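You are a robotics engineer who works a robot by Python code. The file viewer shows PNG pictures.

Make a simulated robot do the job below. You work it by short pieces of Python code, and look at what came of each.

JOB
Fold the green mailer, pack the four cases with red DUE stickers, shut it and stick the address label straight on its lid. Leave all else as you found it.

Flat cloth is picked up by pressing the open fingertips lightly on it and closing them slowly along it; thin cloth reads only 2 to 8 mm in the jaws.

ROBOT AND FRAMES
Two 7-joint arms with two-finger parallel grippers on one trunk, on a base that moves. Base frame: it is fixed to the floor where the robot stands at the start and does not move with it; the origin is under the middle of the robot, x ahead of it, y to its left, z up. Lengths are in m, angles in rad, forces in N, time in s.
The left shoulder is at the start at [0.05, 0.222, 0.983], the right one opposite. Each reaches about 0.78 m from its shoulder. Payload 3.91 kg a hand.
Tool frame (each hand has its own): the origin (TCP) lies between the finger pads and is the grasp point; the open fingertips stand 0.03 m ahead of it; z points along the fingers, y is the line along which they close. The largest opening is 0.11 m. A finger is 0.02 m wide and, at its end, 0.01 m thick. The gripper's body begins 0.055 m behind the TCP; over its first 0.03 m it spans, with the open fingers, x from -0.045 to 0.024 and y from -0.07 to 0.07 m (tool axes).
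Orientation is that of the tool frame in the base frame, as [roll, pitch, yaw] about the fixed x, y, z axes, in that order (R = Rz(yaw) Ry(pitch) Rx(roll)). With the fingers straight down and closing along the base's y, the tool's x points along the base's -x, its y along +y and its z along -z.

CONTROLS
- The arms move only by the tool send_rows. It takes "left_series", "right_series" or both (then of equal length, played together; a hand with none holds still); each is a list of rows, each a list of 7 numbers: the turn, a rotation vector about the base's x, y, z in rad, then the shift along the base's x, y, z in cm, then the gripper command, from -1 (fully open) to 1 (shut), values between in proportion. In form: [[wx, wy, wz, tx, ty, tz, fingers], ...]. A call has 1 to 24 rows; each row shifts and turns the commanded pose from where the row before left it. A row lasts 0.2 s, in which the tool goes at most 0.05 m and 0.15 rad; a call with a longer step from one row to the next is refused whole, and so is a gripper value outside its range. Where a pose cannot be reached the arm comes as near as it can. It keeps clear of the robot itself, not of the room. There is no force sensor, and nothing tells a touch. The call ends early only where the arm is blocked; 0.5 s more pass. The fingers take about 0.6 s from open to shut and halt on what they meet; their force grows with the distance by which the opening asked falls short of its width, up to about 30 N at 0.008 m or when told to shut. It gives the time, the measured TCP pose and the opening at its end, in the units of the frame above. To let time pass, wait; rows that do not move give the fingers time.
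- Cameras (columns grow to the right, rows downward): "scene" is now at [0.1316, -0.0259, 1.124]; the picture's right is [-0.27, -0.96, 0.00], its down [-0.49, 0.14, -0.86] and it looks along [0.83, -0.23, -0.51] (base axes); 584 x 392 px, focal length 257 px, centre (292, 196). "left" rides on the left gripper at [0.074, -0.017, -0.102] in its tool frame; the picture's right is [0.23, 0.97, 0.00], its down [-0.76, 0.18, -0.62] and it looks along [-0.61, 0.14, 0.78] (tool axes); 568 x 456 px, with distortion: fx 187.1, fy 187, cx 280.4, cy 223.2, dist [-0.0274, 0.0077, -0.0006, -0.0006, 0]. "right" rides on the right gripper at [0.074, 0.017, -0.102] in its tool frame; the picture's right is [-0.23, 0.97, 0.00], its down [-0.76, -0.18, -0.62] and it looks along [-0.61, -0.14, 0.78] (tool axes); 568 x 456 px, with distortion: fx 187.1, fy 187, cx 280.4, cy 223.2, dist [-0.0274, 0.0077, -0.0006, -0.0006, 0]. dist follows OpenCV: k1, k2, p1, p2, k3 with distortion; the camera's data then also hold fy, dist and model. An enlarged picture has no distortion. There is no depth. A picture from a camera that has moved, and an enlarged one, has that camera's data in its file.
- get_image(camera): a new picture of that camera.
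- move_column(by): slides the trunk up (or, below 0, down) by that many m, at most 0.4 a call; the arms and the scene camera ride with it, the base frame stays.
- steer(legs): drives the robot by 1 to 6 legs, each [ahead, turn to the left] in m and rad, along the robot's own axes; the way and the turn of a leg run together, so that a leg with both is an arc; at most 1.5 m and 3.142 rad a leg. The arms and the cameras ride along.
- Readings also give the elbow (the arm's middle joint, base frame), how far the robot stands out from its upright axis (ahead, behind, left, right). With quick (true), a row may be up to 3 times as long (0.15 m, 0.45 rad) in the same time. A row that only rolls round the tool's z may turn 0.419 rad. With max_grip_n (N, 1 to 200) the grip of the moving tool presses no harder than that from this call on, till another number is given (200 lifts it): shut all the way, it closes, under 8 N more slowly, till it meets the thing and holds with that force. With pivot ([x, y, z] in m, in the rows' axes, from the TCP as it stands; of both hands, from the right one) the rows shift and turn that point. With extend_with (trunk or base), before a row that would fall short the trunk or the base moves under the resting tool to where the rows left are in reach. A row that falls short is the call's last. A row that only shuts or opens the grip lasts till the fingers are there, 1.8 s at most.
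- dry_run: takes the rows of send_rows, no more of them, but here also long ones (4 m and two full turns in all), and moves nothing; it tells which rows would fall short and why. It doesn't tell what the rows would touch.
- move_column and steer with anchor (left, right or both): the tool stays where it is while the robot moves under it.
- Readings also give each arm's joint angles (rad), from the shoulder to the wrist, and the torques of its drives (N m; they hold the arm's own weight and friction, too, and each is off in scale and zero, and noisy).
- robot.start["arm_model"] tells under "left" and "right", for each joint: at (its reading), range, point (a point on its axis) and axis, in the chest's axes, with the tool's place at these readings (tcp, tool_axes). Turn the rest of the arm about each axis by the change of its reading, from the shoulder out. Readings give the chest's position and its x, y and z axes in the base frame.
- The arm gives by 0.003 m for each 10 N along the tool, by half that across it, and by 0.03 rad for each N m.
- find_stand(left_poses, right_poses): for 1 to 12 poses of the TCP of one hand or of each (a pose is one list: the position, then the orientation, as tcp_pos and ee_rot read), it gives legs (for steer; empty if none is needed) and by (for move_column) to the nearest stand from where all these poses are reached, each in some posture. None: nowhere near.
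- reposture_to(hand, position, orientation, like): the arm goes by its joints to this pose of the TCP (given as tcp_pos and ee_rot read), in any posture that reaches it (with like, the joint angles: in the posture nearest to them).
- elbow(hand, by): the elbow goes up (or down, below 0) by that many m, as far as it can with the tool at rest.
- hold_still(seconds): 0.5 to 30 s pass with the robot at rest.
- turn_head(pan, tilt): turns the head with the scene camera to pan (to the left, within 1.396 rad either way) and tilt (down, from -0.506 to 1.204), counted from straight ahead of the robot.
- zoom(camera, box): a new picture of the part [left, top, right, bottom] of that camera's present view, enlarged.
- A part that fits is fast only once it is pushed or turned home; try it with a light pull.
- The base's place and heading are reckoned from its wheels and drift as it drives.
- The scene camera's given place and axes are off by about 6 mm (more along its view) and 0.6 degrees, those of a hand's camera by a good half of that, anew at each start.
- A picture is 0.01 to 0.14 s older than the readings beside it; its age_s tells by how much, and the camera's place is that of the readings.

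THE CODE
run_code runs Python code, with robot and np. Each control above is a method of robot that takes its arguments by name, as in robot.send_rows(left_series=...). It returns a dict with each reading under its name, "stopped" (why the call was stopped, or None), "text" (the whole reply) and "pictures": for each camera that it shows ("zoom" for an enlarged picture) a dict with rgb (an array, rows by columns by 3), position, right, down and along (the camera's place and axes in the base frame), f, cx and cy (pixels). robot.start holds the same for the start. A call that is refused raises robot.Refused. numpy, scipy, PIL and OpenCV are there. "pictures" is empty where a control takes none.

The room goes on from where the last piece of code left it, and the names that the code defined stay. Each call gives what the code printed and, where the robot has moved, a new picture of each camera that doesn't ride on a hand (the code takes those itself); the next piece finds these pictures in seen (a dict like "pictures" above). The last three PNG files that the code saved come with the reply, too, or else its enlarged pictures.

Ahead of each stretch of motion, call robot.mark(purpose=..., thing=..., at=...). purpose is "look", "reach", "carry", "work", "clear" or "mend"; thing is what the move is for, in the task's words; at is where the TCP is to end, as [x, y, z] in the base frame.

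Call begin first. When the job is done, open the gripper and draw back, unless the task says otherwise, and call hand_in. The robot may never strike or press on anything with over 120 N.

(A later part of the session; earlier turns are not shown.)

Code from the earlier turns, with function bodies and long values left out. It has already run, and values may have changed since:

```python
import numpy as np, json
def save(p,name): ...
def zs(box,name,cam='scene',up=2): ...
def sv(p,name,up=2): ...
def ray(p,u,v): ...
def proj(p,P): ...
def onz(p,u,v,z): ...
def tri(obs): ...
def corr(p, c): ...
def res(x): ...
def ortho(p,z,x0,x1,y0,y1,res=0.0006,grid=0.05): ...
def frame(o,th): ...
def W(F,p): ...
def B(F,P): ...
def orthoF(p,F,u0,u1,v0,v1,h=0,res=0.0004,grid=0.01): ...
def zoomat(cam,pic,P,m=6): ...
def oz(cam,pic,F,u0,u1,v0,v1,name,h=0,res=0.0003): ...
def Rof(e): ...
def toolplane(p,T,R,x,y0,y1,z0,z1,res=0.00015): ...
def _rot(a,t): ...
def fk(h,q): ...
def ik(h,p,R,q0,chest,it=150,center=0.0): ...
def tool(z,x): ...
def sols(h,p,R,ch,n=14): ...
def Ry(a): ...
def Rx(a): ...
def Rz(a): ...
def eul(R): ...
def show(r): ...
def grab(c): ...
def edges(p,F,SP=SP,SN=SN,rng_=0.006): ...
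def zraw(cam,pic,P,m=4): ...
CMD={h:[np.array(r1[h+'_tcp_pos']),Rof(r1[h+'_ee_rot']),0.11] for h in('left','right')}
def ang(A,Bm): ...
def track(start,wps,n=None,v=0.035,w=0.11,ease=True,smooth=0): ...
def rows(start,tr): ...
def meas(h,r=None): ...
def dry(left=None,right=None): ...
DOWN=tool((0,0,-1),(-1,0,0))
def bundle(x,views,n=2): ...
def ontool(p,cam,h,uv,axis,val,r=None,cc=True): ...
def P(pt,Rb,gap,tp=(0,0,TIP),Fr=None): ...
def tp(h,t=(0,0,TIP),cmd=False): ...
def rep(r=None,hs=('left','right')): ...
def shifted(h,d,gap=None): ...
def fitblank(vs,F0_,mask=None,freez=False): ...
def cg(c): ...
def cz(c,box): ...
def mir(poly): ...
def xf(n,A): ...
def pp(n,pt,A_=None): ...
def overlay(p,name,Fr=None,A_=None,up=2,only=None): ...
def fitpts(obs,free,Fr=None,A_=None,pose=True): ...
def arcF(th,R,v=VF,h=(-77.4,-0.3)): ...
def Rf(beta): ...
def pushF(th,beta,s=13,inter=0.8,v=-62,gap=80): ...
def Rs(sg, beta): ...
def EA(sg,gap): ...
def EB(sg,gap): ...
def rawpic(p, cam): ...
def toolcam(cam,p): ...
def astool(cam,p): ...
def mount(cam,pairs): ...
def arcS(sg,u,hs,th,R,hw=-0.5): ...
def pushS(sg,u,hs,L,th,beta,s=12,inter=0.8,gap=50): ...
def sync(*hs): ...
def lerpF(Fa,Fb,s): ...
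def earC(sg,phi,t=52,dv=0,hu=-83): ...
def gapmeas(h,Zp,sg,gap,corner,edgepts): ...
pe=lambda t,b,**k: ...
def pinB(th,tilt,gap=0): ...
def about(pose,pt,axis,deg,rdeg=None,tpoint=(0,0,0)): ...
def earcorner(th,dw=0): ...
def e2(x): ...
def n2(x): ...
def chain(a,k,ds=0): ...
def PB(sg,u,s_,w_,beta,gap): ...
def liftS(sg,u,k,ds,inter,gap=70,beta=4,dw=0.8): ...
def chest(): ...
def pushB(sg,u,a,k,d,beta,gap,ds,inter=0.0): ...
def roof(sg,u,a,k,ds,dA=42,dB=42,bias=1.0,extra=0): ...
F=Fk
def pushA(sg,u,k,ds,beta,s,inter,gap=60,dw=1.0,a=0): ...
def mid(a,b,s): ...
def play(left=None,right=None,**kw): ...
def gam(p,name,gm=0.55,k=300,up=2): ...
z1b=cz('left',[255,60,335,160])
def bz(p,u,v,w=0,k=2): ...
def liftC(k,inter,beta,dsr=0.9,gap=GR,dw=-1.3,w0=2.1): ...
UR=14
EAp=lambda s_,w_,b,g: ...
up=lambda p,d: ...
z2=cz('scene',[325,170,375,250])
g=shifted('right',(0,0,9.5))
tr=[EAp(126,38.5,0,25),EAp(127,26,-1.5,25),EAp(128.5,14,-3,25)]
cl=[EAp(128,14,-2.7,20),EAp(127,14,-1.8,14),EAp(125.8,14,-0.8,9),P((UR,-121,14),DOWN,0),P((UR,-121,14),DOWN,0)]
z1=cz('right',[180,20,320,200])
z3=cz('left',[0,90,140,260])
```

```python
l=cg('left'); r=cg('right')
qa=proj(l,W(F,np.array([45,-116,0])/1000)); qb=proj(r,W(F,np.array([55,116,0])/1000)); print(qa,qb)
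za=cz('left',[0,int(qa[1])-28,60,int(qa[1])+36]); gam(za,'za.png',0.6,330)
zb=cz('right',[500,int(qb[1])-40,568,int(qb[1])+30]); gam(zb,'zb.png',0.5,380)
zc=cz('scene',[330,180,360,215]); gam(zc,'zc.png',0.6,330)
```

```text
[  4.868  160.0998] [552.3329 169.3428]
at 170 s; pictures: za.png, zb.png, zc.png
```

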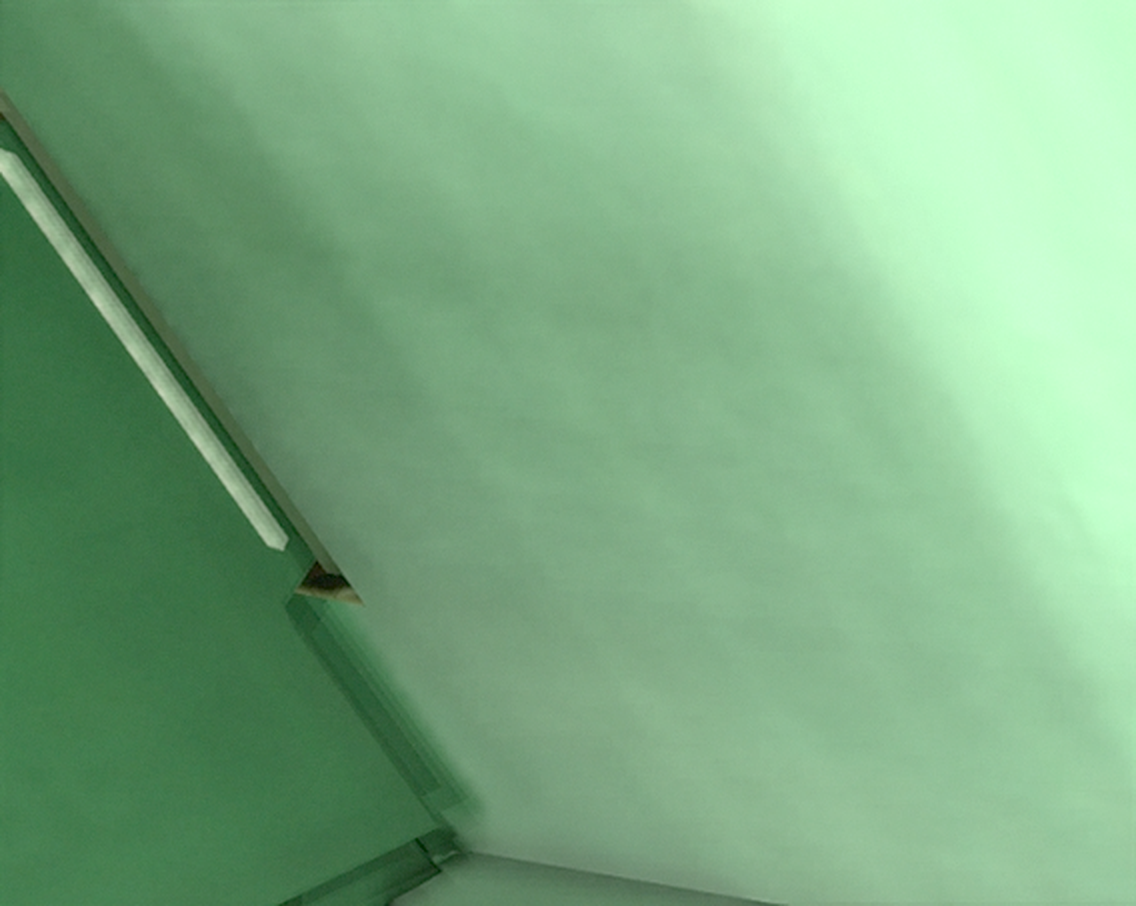

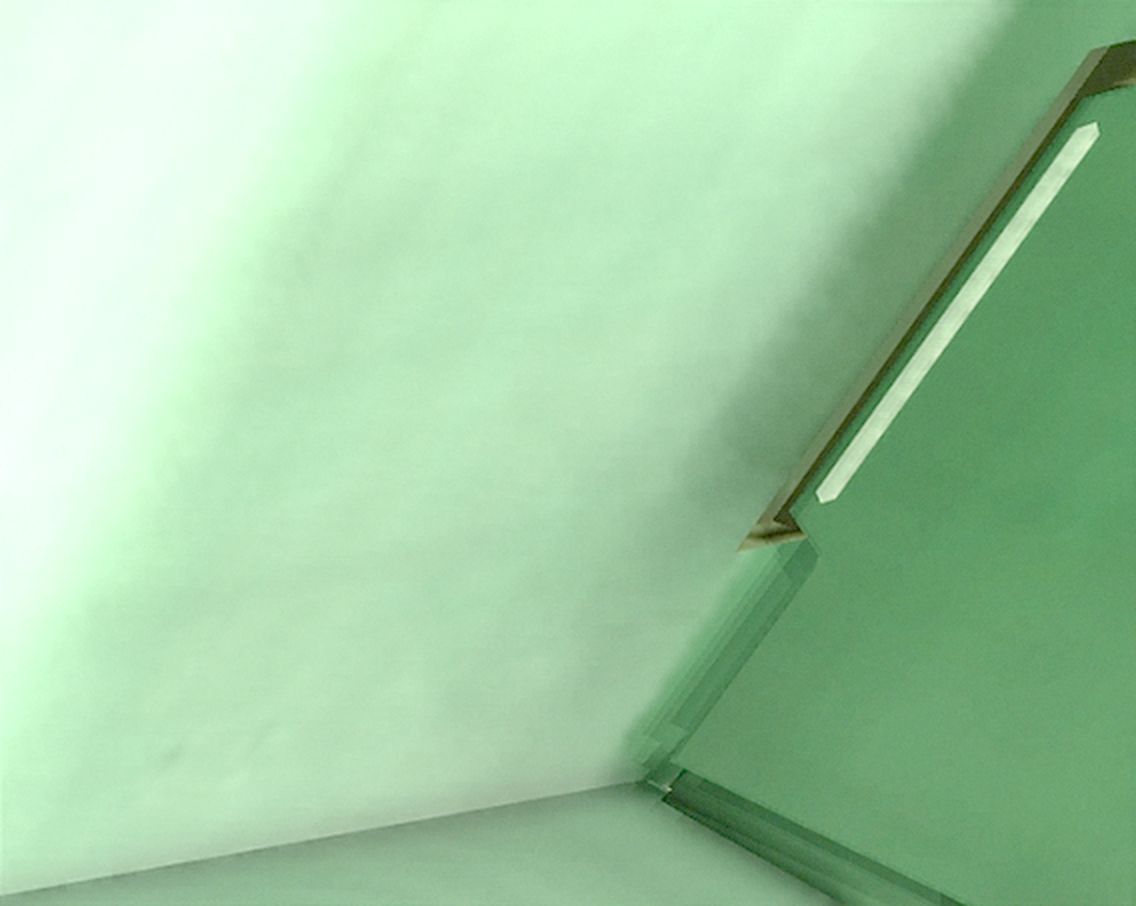

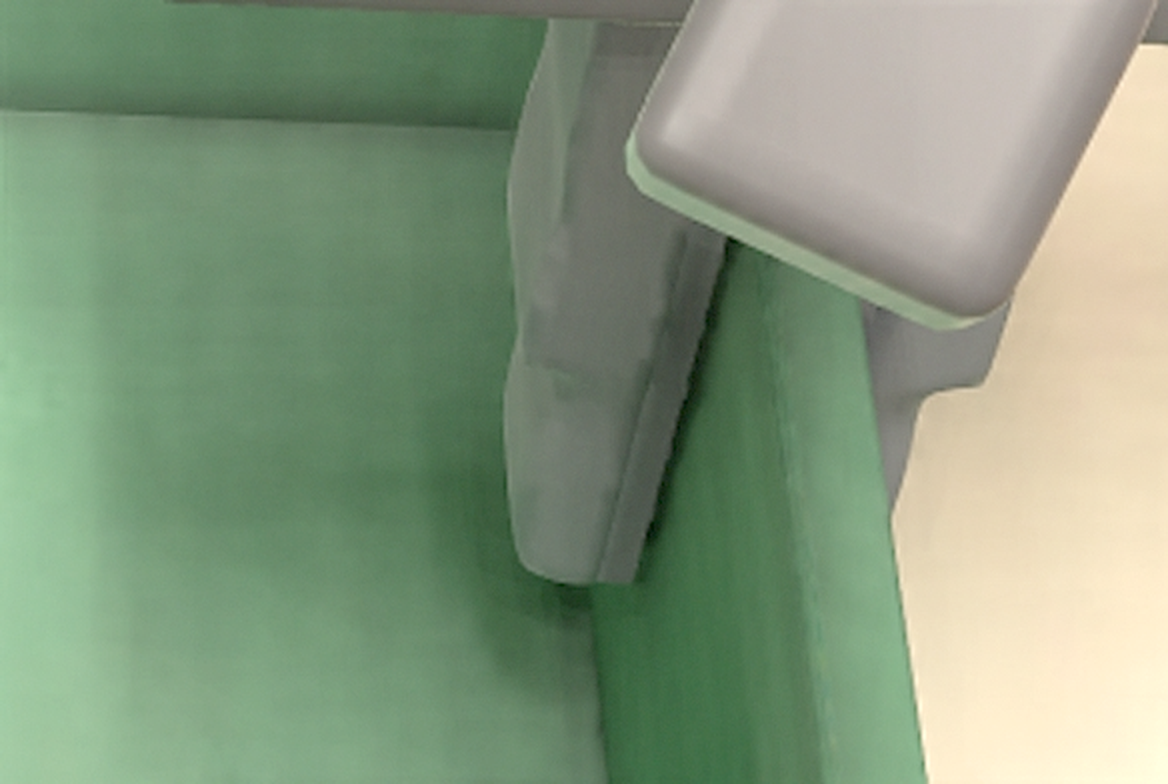

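```python
def onv(p,u,v,vv,k=2):
    o,d=ray(p,u/k,v/k); o=B(F,o)*1000; d=d@F['R']; return (o+d*(vv-o[1])/d[1]).round(1)
# gaps seen from above
print('left slot inner edge',bz(z1b,536,298),bz(z1b,443,727),'wall foot',bz(z1b,552,330,1.5),bz(z1b,457,740,1.5),bz(z1b,421,900,1.5))
print('right slot inner edge',bz(z1,616,350),bz(z1,677,597),'wall foot',bz(z1,605,345,1),bz(z1,669,605,1),bz(z1,720,820,1))
c=bz(zb,738,550); c2=bz(zb,1092,50); print('left slot',c,c2)
for g in (1.5,2,2.5): print(g,[onv(zb,*q,c[1]+g).tolist() for q in [(819,555),(790,512),(671,762),(1085,97)]])
c=bz(za,364,603); c2=bz(za,3,93); print('right slot',c,c2)
for g in (1.5,2,2.5): print(g,[onv(za,*q,c[1]-g).tolist() for q in [(289,600),(317,563),(440,822)]])
```

```text
left slot inner edge [-59.7 112.1   0. ] [-27.4 112.5   0. ] wall foot [-58.1 113.8   1.5] [-27.  113.9   1.5] [-12.3 114.    1.5]
right slot inner edge [ -57.8 -116.6    0. ] [ -25.8 -116.7    0. ] wall foot [ -58.7 -117.8    1. ] [ -25.2 -118.1    1. ] [  12.4 -118.8    1. ]
left slot [ 55.6 110.2   0. ] [ 23.2 110.    0. ]
1.5 [[55.0, 111.7, 2.9], [53.1, 111.7, 0.1], [70.8, 111.7, 3.2], [26.3, 111.7, -0.1]]
2 [[55.3, 112.2, 2.6], [53.4, 112.2, -0.2], [71.2, 112.2, 2.8], [26.5, 112.2, -0.5]]
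2.5 [[55.6, 112.7, 2.2], [53.7, 112.7, -0.6], [71.5, 112.7, 2.5], [26.7, 112.7, -0.8]]
right slot [  58.4 -115.8    0. ] [  26.9 -116.1    0. ]
1.5 [[57.6, -117.3, 2.2], [56.1, -117.3, -0.2], [73.6, -117.3, 2.6]]
2 [[57.8, -117.8, 1.8], [56.4, -117.8, -0.6], [73.9, -117.8, 2.2]]
2.5 [[58.1, -118.3, 1.5], [56.7, -118.3, -0.9], [74.2, -118.3, 1.9]]
at 170 s; pictures: none, as the robot has not moved
```

```python
gl=shifted('left',(0,0,-9)); gr=shifted('right',(0,0,-8))
robot.mark(purpose='work',thing='inner walls of the mailer (press the tabs down into their slots)',at=gr[0].round(3).tolist())
play(left=track(CMD['left'],[gl],n=4)+[gl],right=track(CMD['right'],[gr],n=4)+[gr],max_grip_n=14)
l=cg('left'); r=cg('right')
qa=proj(l,W(F,np.array([45,-116,0])/1000)); qb=proj(r,W(F,np.array([55,116,0])/1000))
za=cz('left',[0,int(qa[1])-28,60,int(qa[1])+36]); gam(za,'za.png',0.6,330)
zb=cz('right',[500,int(qb[1])-40,568,int(qb[1])+30]); gam(zb,'zb.png',0.5,380)
```

```text
left tip [  7.1 119.5  22.9] err [-1.3  0.5 10.7] rot [ 0.  -0.9  0.1] w 0.0089 q [ 1.79  0.33 -2.15  1.59 -1.35  1.07 -2.18] tq [4.69, -0.6, 0.33, 0.58, 0.07, -0.18, -0.21]
right tip [  14.6 -119.8   17.1] err [ 0.4  1.3 11.1] rot [-0.3 -0.4  0.3] w 0.0097 q [ 1.63  0.69 -1.94  1.84  1.52 -1.24  1.34] tq [4.29, -0.57, 0.61, 0.0, 0.24, 0.7, 0.08]
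  t 170.9 stopped None chest [0.1659, -0.0002, 1.185]
at 171 s; pictures: scene, za.png, zb.png
```

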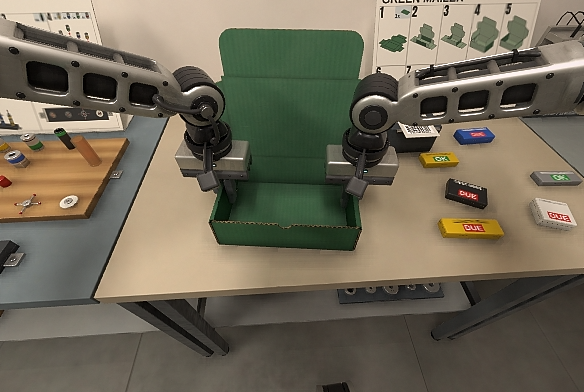

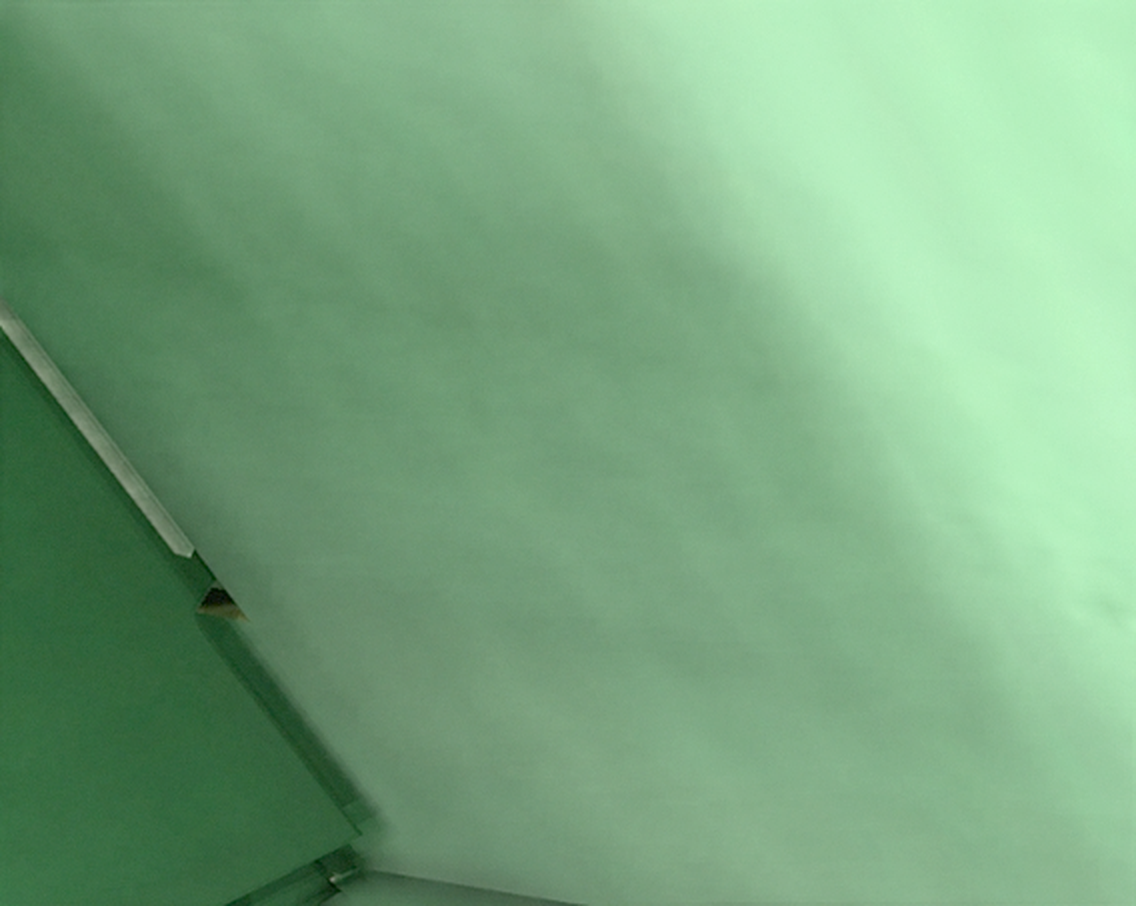

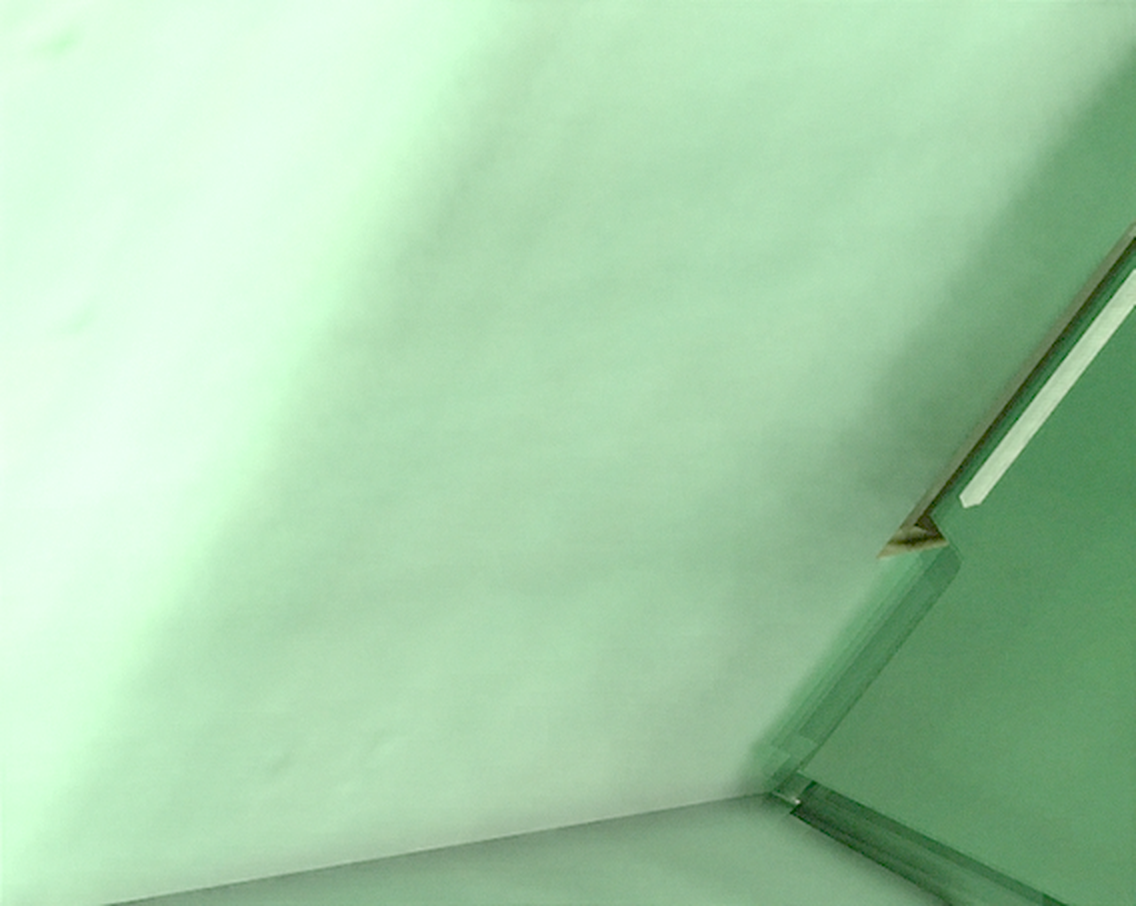

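```python
c=bz(za,250,622); print('right slot',c)
for g in (0.3,1,1.5): print(g,[onv(za,*q,c[1]-g).tolist() for q in [(197,614),(360,835),(188,555)]])
c=bz(zb,877,557); print('left slot',c)
for g in (1,1.5): print(g,[onv(zb,*q,c[1]+g).tolist() for q in [(961,563),(931,515),(803,770)]])
z1=cz('right',[180,10,320,200]); gam(z1,'z1.png',0.7,280)
z2=cz('left',[250,10,390,200]); gam(z2,'z2.png',0.7,280)
s=cg('scene'); z=cz('scene',[190,120,380,260]); overlay(z,'zs.png',only=['floor','front','back','lid','soL','soR','stL','stR'])
```

```text
right slot [  58.5 -115.4    0. ]
0.3 [[57.1, -115.7, 1.8], [72.9, -115.7, 2.1], [53.9, -115.7, 0.3]]
1 [[57.5, -116.4, 1.3], [73.4, -116.4, 1.6], [54.3, -116.4, -0.2]]
1.5 [[57.8, -116.9, 1.0], [73.7, -116.9, 1.2], [54.5, -116.9, -0.5]]
left slot [ 55.8 110.7   0. ]
1 [[55.0, 111.7, 3.1], [52.9, 111.7, 0.2], [70.4, 111.7, 3.4]]
1.5 [[55.2, 112.2, 2.8], [53.2, 112.2, -0.1], [70.7, 112.2, 3.1]]
at 171 s; pictures: z1.png, z2.png, zs.png
```

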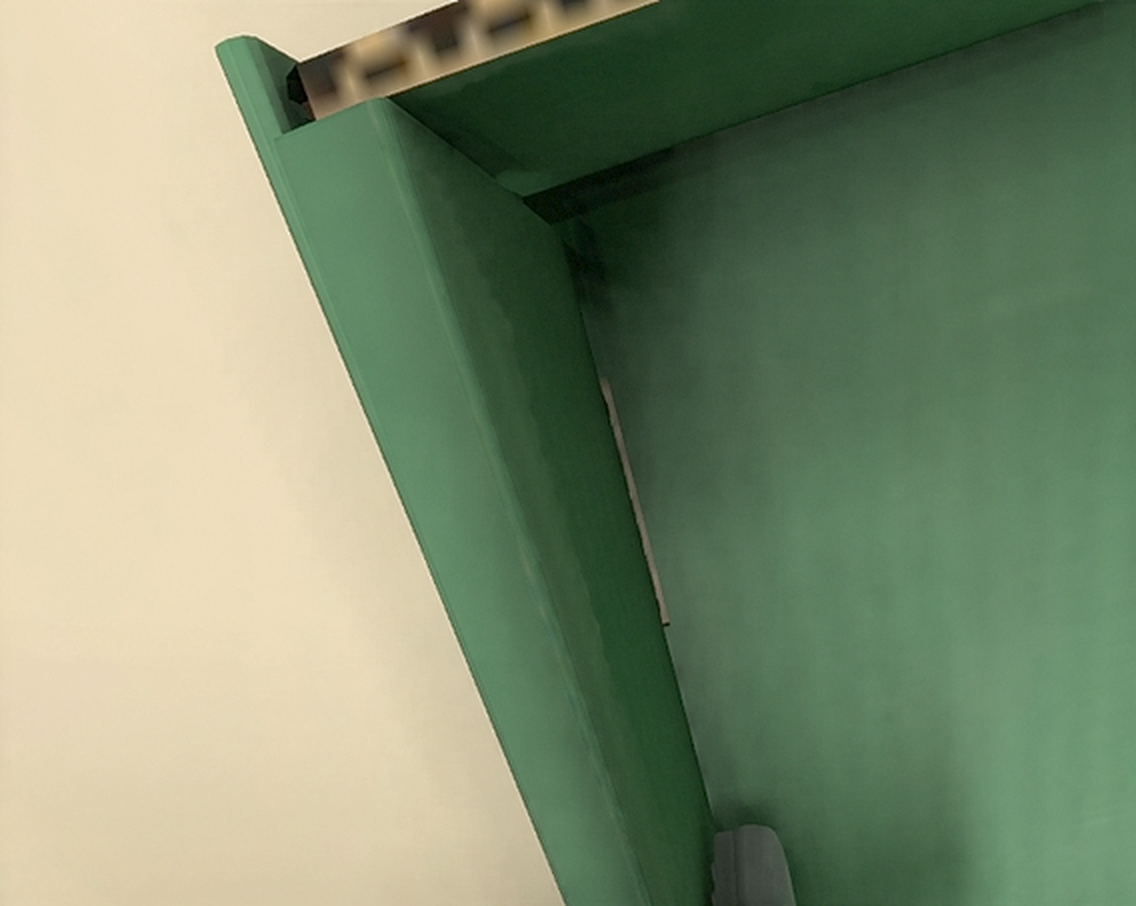

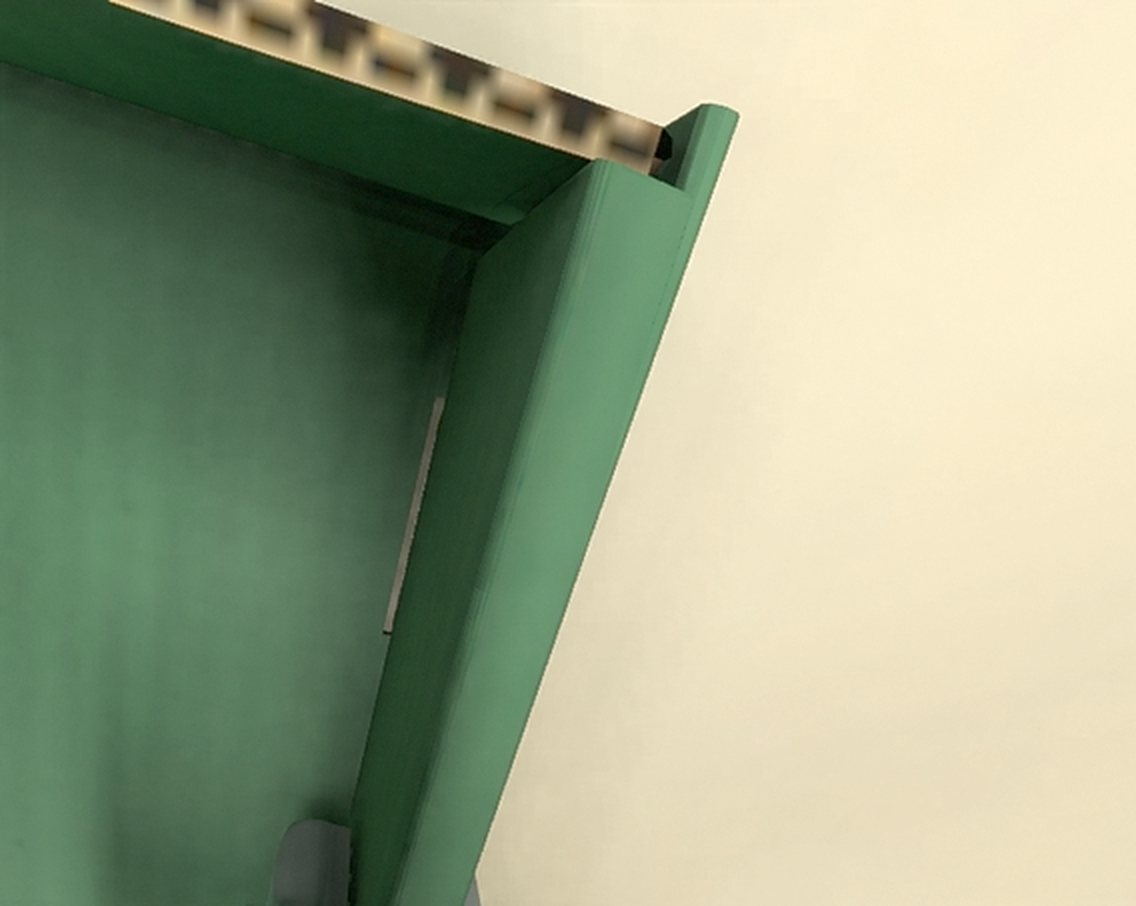

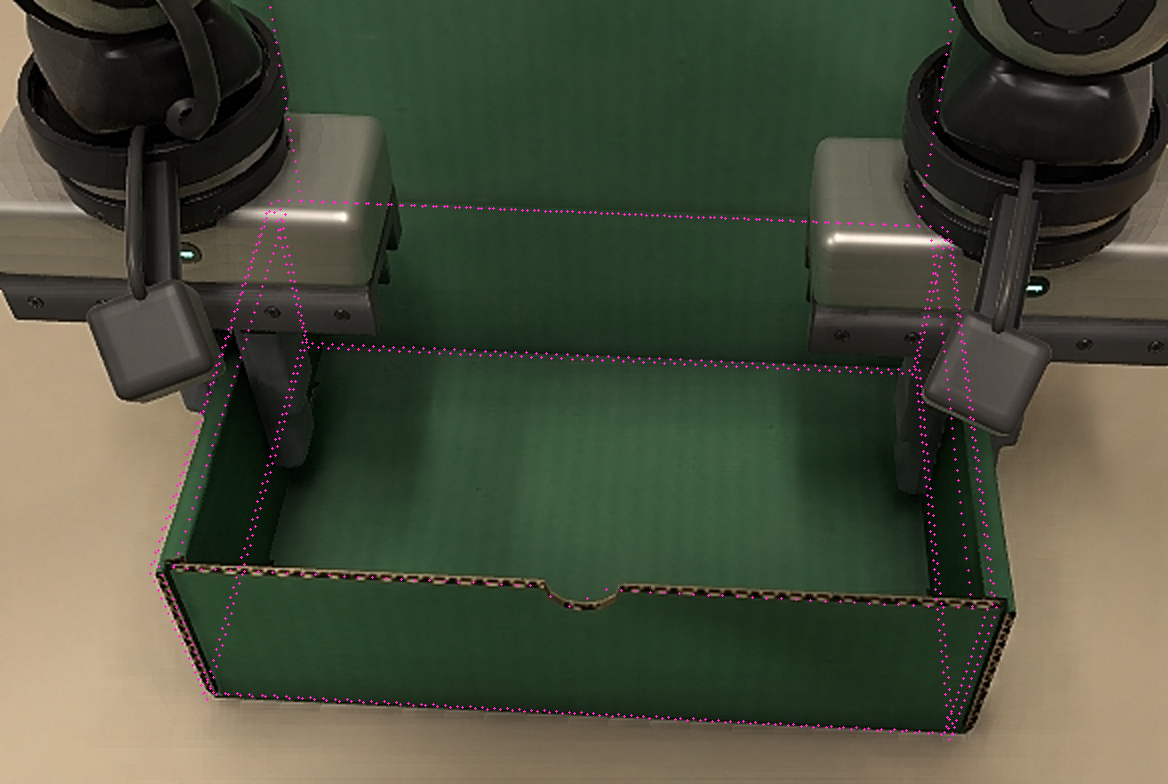

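```python
gl=shifted('left',(0,0,10)); gr=shifted('right',(0,0,10.5))
ol=[gl[0],gl[1],0.020]; orr=[gr[0],gr[1],0.020]
robot.mark(purpose='clear',thing='side walls of the mailer (check that the tabs hold)',at=gr[0].round(3).tolist())
play(left=[gl,gl,[gl[0],gl[1],0.012],ol],right=[gr,gr,[gr[0],gr[1],0.013],orr])
l=cg('left'); r=cg('right')
qa=proj(l,W(F,np.array([45,-116,0])/1000)); qb=proj(r,W(F,np.array([55,116,0])/1000))
za=cz('left',[0,int(qa[1])-28,60,int(qa[1])+36]); gam(za,'za.png',0.6,330)
zb=cz('right',[500,int(qb[1])-40,568,int(qb[1])+30]); gam(zb,'zb.png',0.5,380)
z2=cz('left',[250,10,390,200]); gam(z2,'z2.png',0.7,280)
```

```text
left tip [  5.5 120.1  22.7] err [-2.3  1.1  0.5] rot [-0.1  0.3 -0.1] w 0.0199 q [ 1.79  0.33 -2.14  1.59 -1.34  1.08 -2.19] tq [13.9, 0.91, 4.79, -1.41, -0.2, 0.28, 0.0]
right tip [  14.6 -120.2   17.7] err [0.4 0.8 1.2] rot [ 0.1 -0.3  0.2] w 0.0195 q [ 1.63  0.7  -1.93  1.86  1.52 -1.25  1.35] tq [10.63, 1.07, 3.42, -0.13, -0.13, -0.43, -0.11]
  t 172.3 stopped None chest [0.1683, 0.0002, 1.1846]
at 172 s; pictures: scene, za.png, zb.png, z2.png
```

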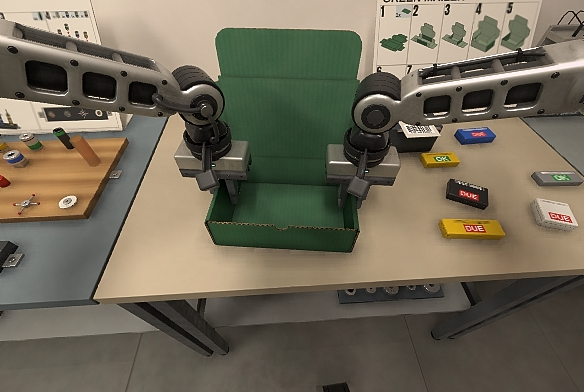

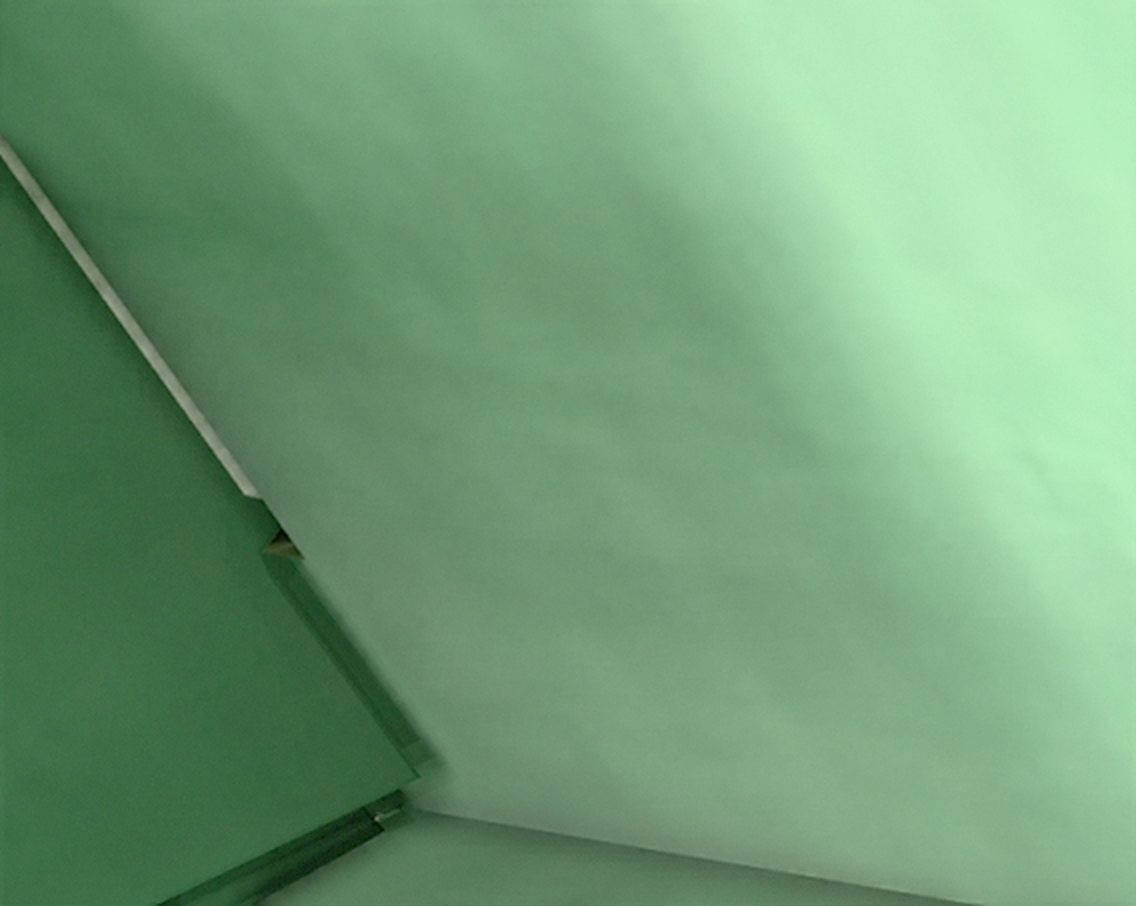

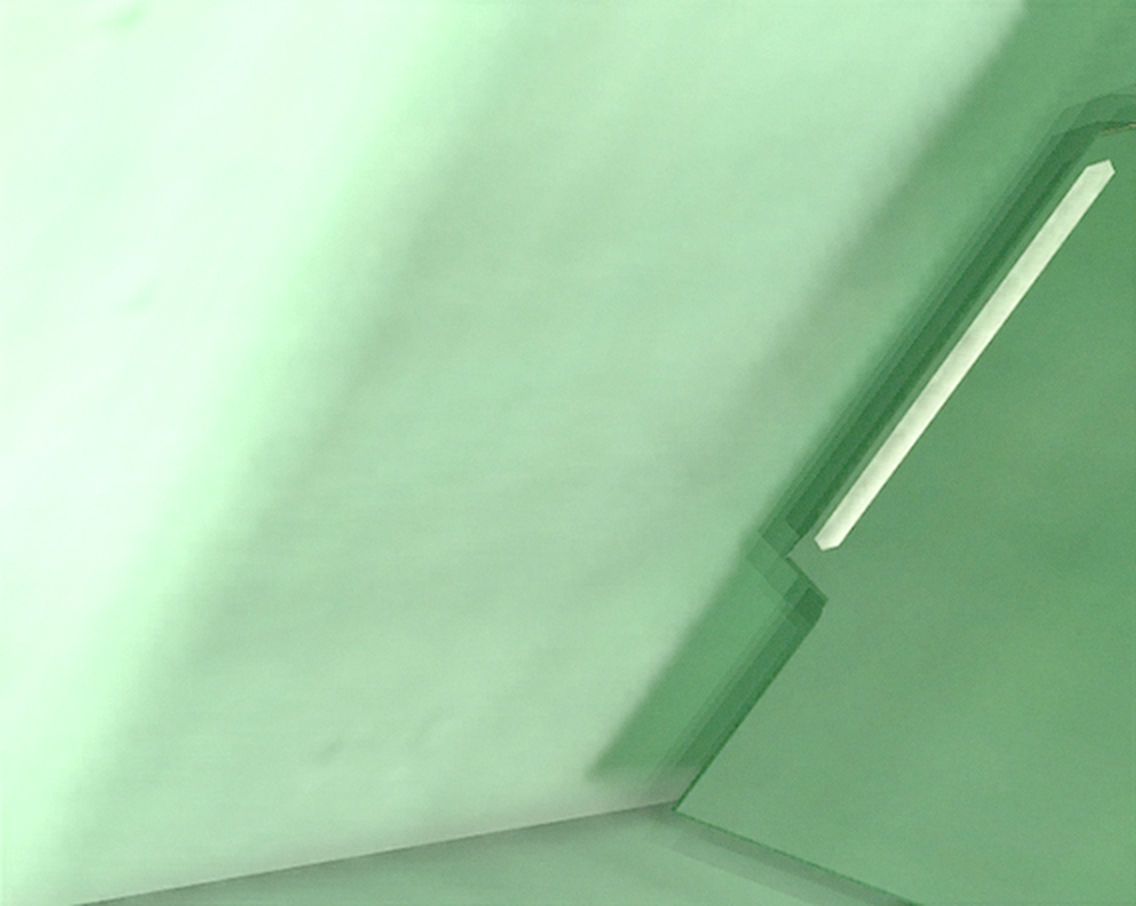

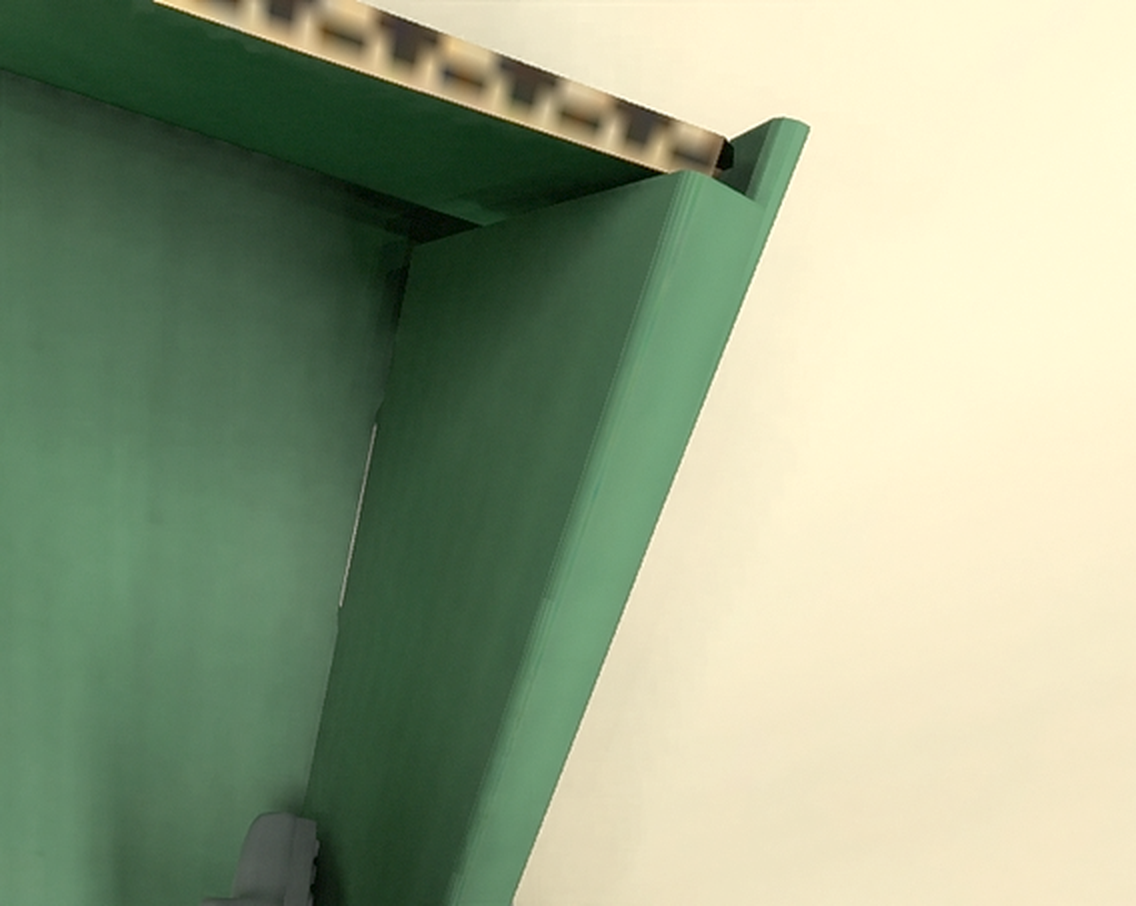

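```python
za=cz('scene',[198,205,228,230]); gam(za,'za.png',0.6,300)
zb=cz('scene',[340,215,370,240]); gam(zb,'zb.png',0.6,300)
zc=cz('scene',[165,130,265,215]); gam(zc,'zc.png',0.7,280)
```

```text
at 172 s; pictures: za.png, zb.png, zc.png
```

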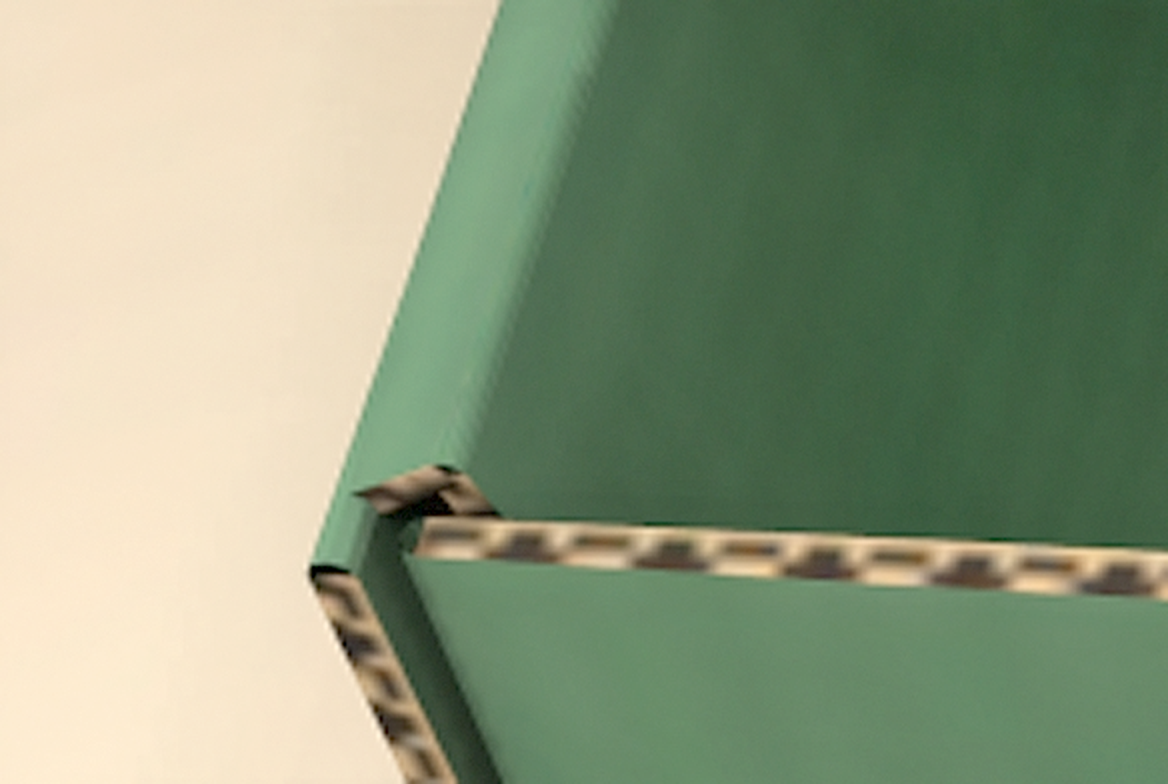

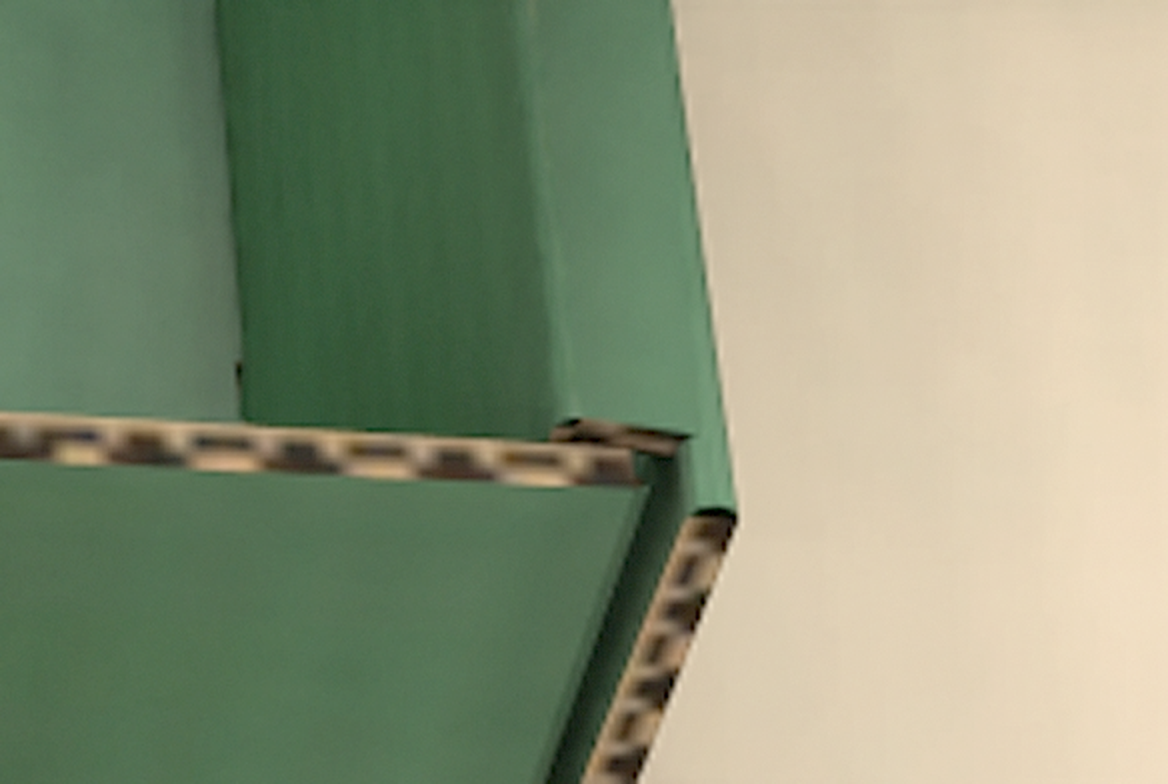

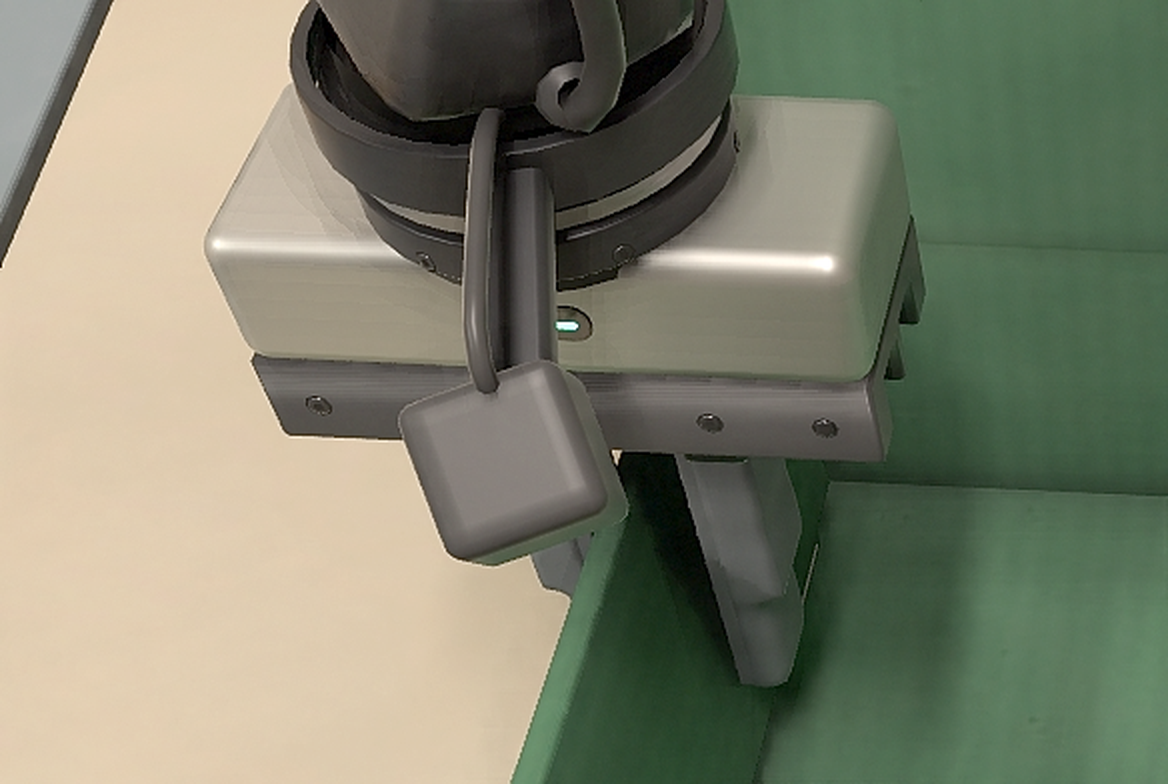

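```python
def Rp(sg,beta,th): return Rx(-sg*beta)@Ry(-th)@DOWN
def PP(sg,u,s_,w_,beta,th,g): return P((u,sg*s_,w_),Rp(sg,beta,th),g)
trs={}
for h,sg,s0,wend in (('left',1,122.3,-5.5),('right',-1,123.5,-2.5)):
    a=PP(sg,18,s0-0.5,19,-3,22,19)
    b=PP(sg,18,s0,17,-4,22,0)
    c=PP(sg,18,s0,wend,-4,22,0)
    trs[h]=track(CMD[h],[a],n=4,ease=False)+[b,b,b]+track(b,[c],n=5)+[c]
dry(**trs)
```

```text
every row is in reach
at 172 s; pictures: scene
```

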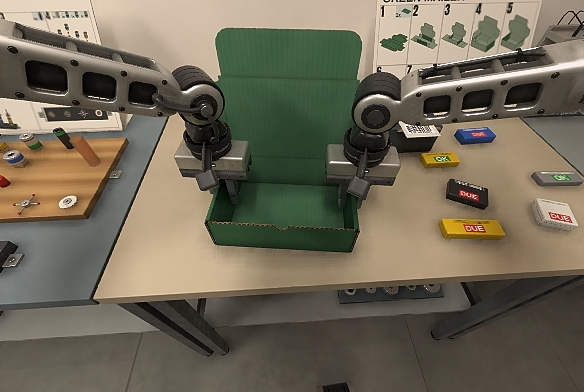

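```python
robot.mark(purpose='mend',thing='inner walls of the mailer (hold them out against the ears)',at=trs['left'][5][0].round(3).tolist())
play(left=trs['left'][:7],right=trs['right'][:7],max_grip_n=9)
l=cg('left'); r=cg('right'); s=cg('scene')
sv(l,'l.png'); sv(r,'r.png'); z=cz('scene',[170,130,400,284]); gam(z,'zs.png',0.8,270)
```

```text
left tip [ 16.5 122.6  17. ] err [-1.6  0.5 -0. ] rot [-0.4 -0.3 -0. ] w 0.0116 q [ 1.83  0.38 -2.21  1.89 -1.97  0.96 -1.66] tq [11.85, 1.48, 3.9, -1.5, -0.48, 0.86, -0.01]
right tip [  18.8 -120.    18.8] err [0.6 3.3 1.8] rot [ 0.4 -0.3  0.1] w 0.0122 q [ 1.7   0.66 -2.07  2.11  1.03 -1.28  1.77] tq [9.46, 1.99, 2.18, 1.0, 0.14, -1.08, -0.28]
  t 174.0 stopped None chest [0.1675, 0.0018, 1.1804]
at 174 s; pictures: scene, l.png, r.png, zs.png
```

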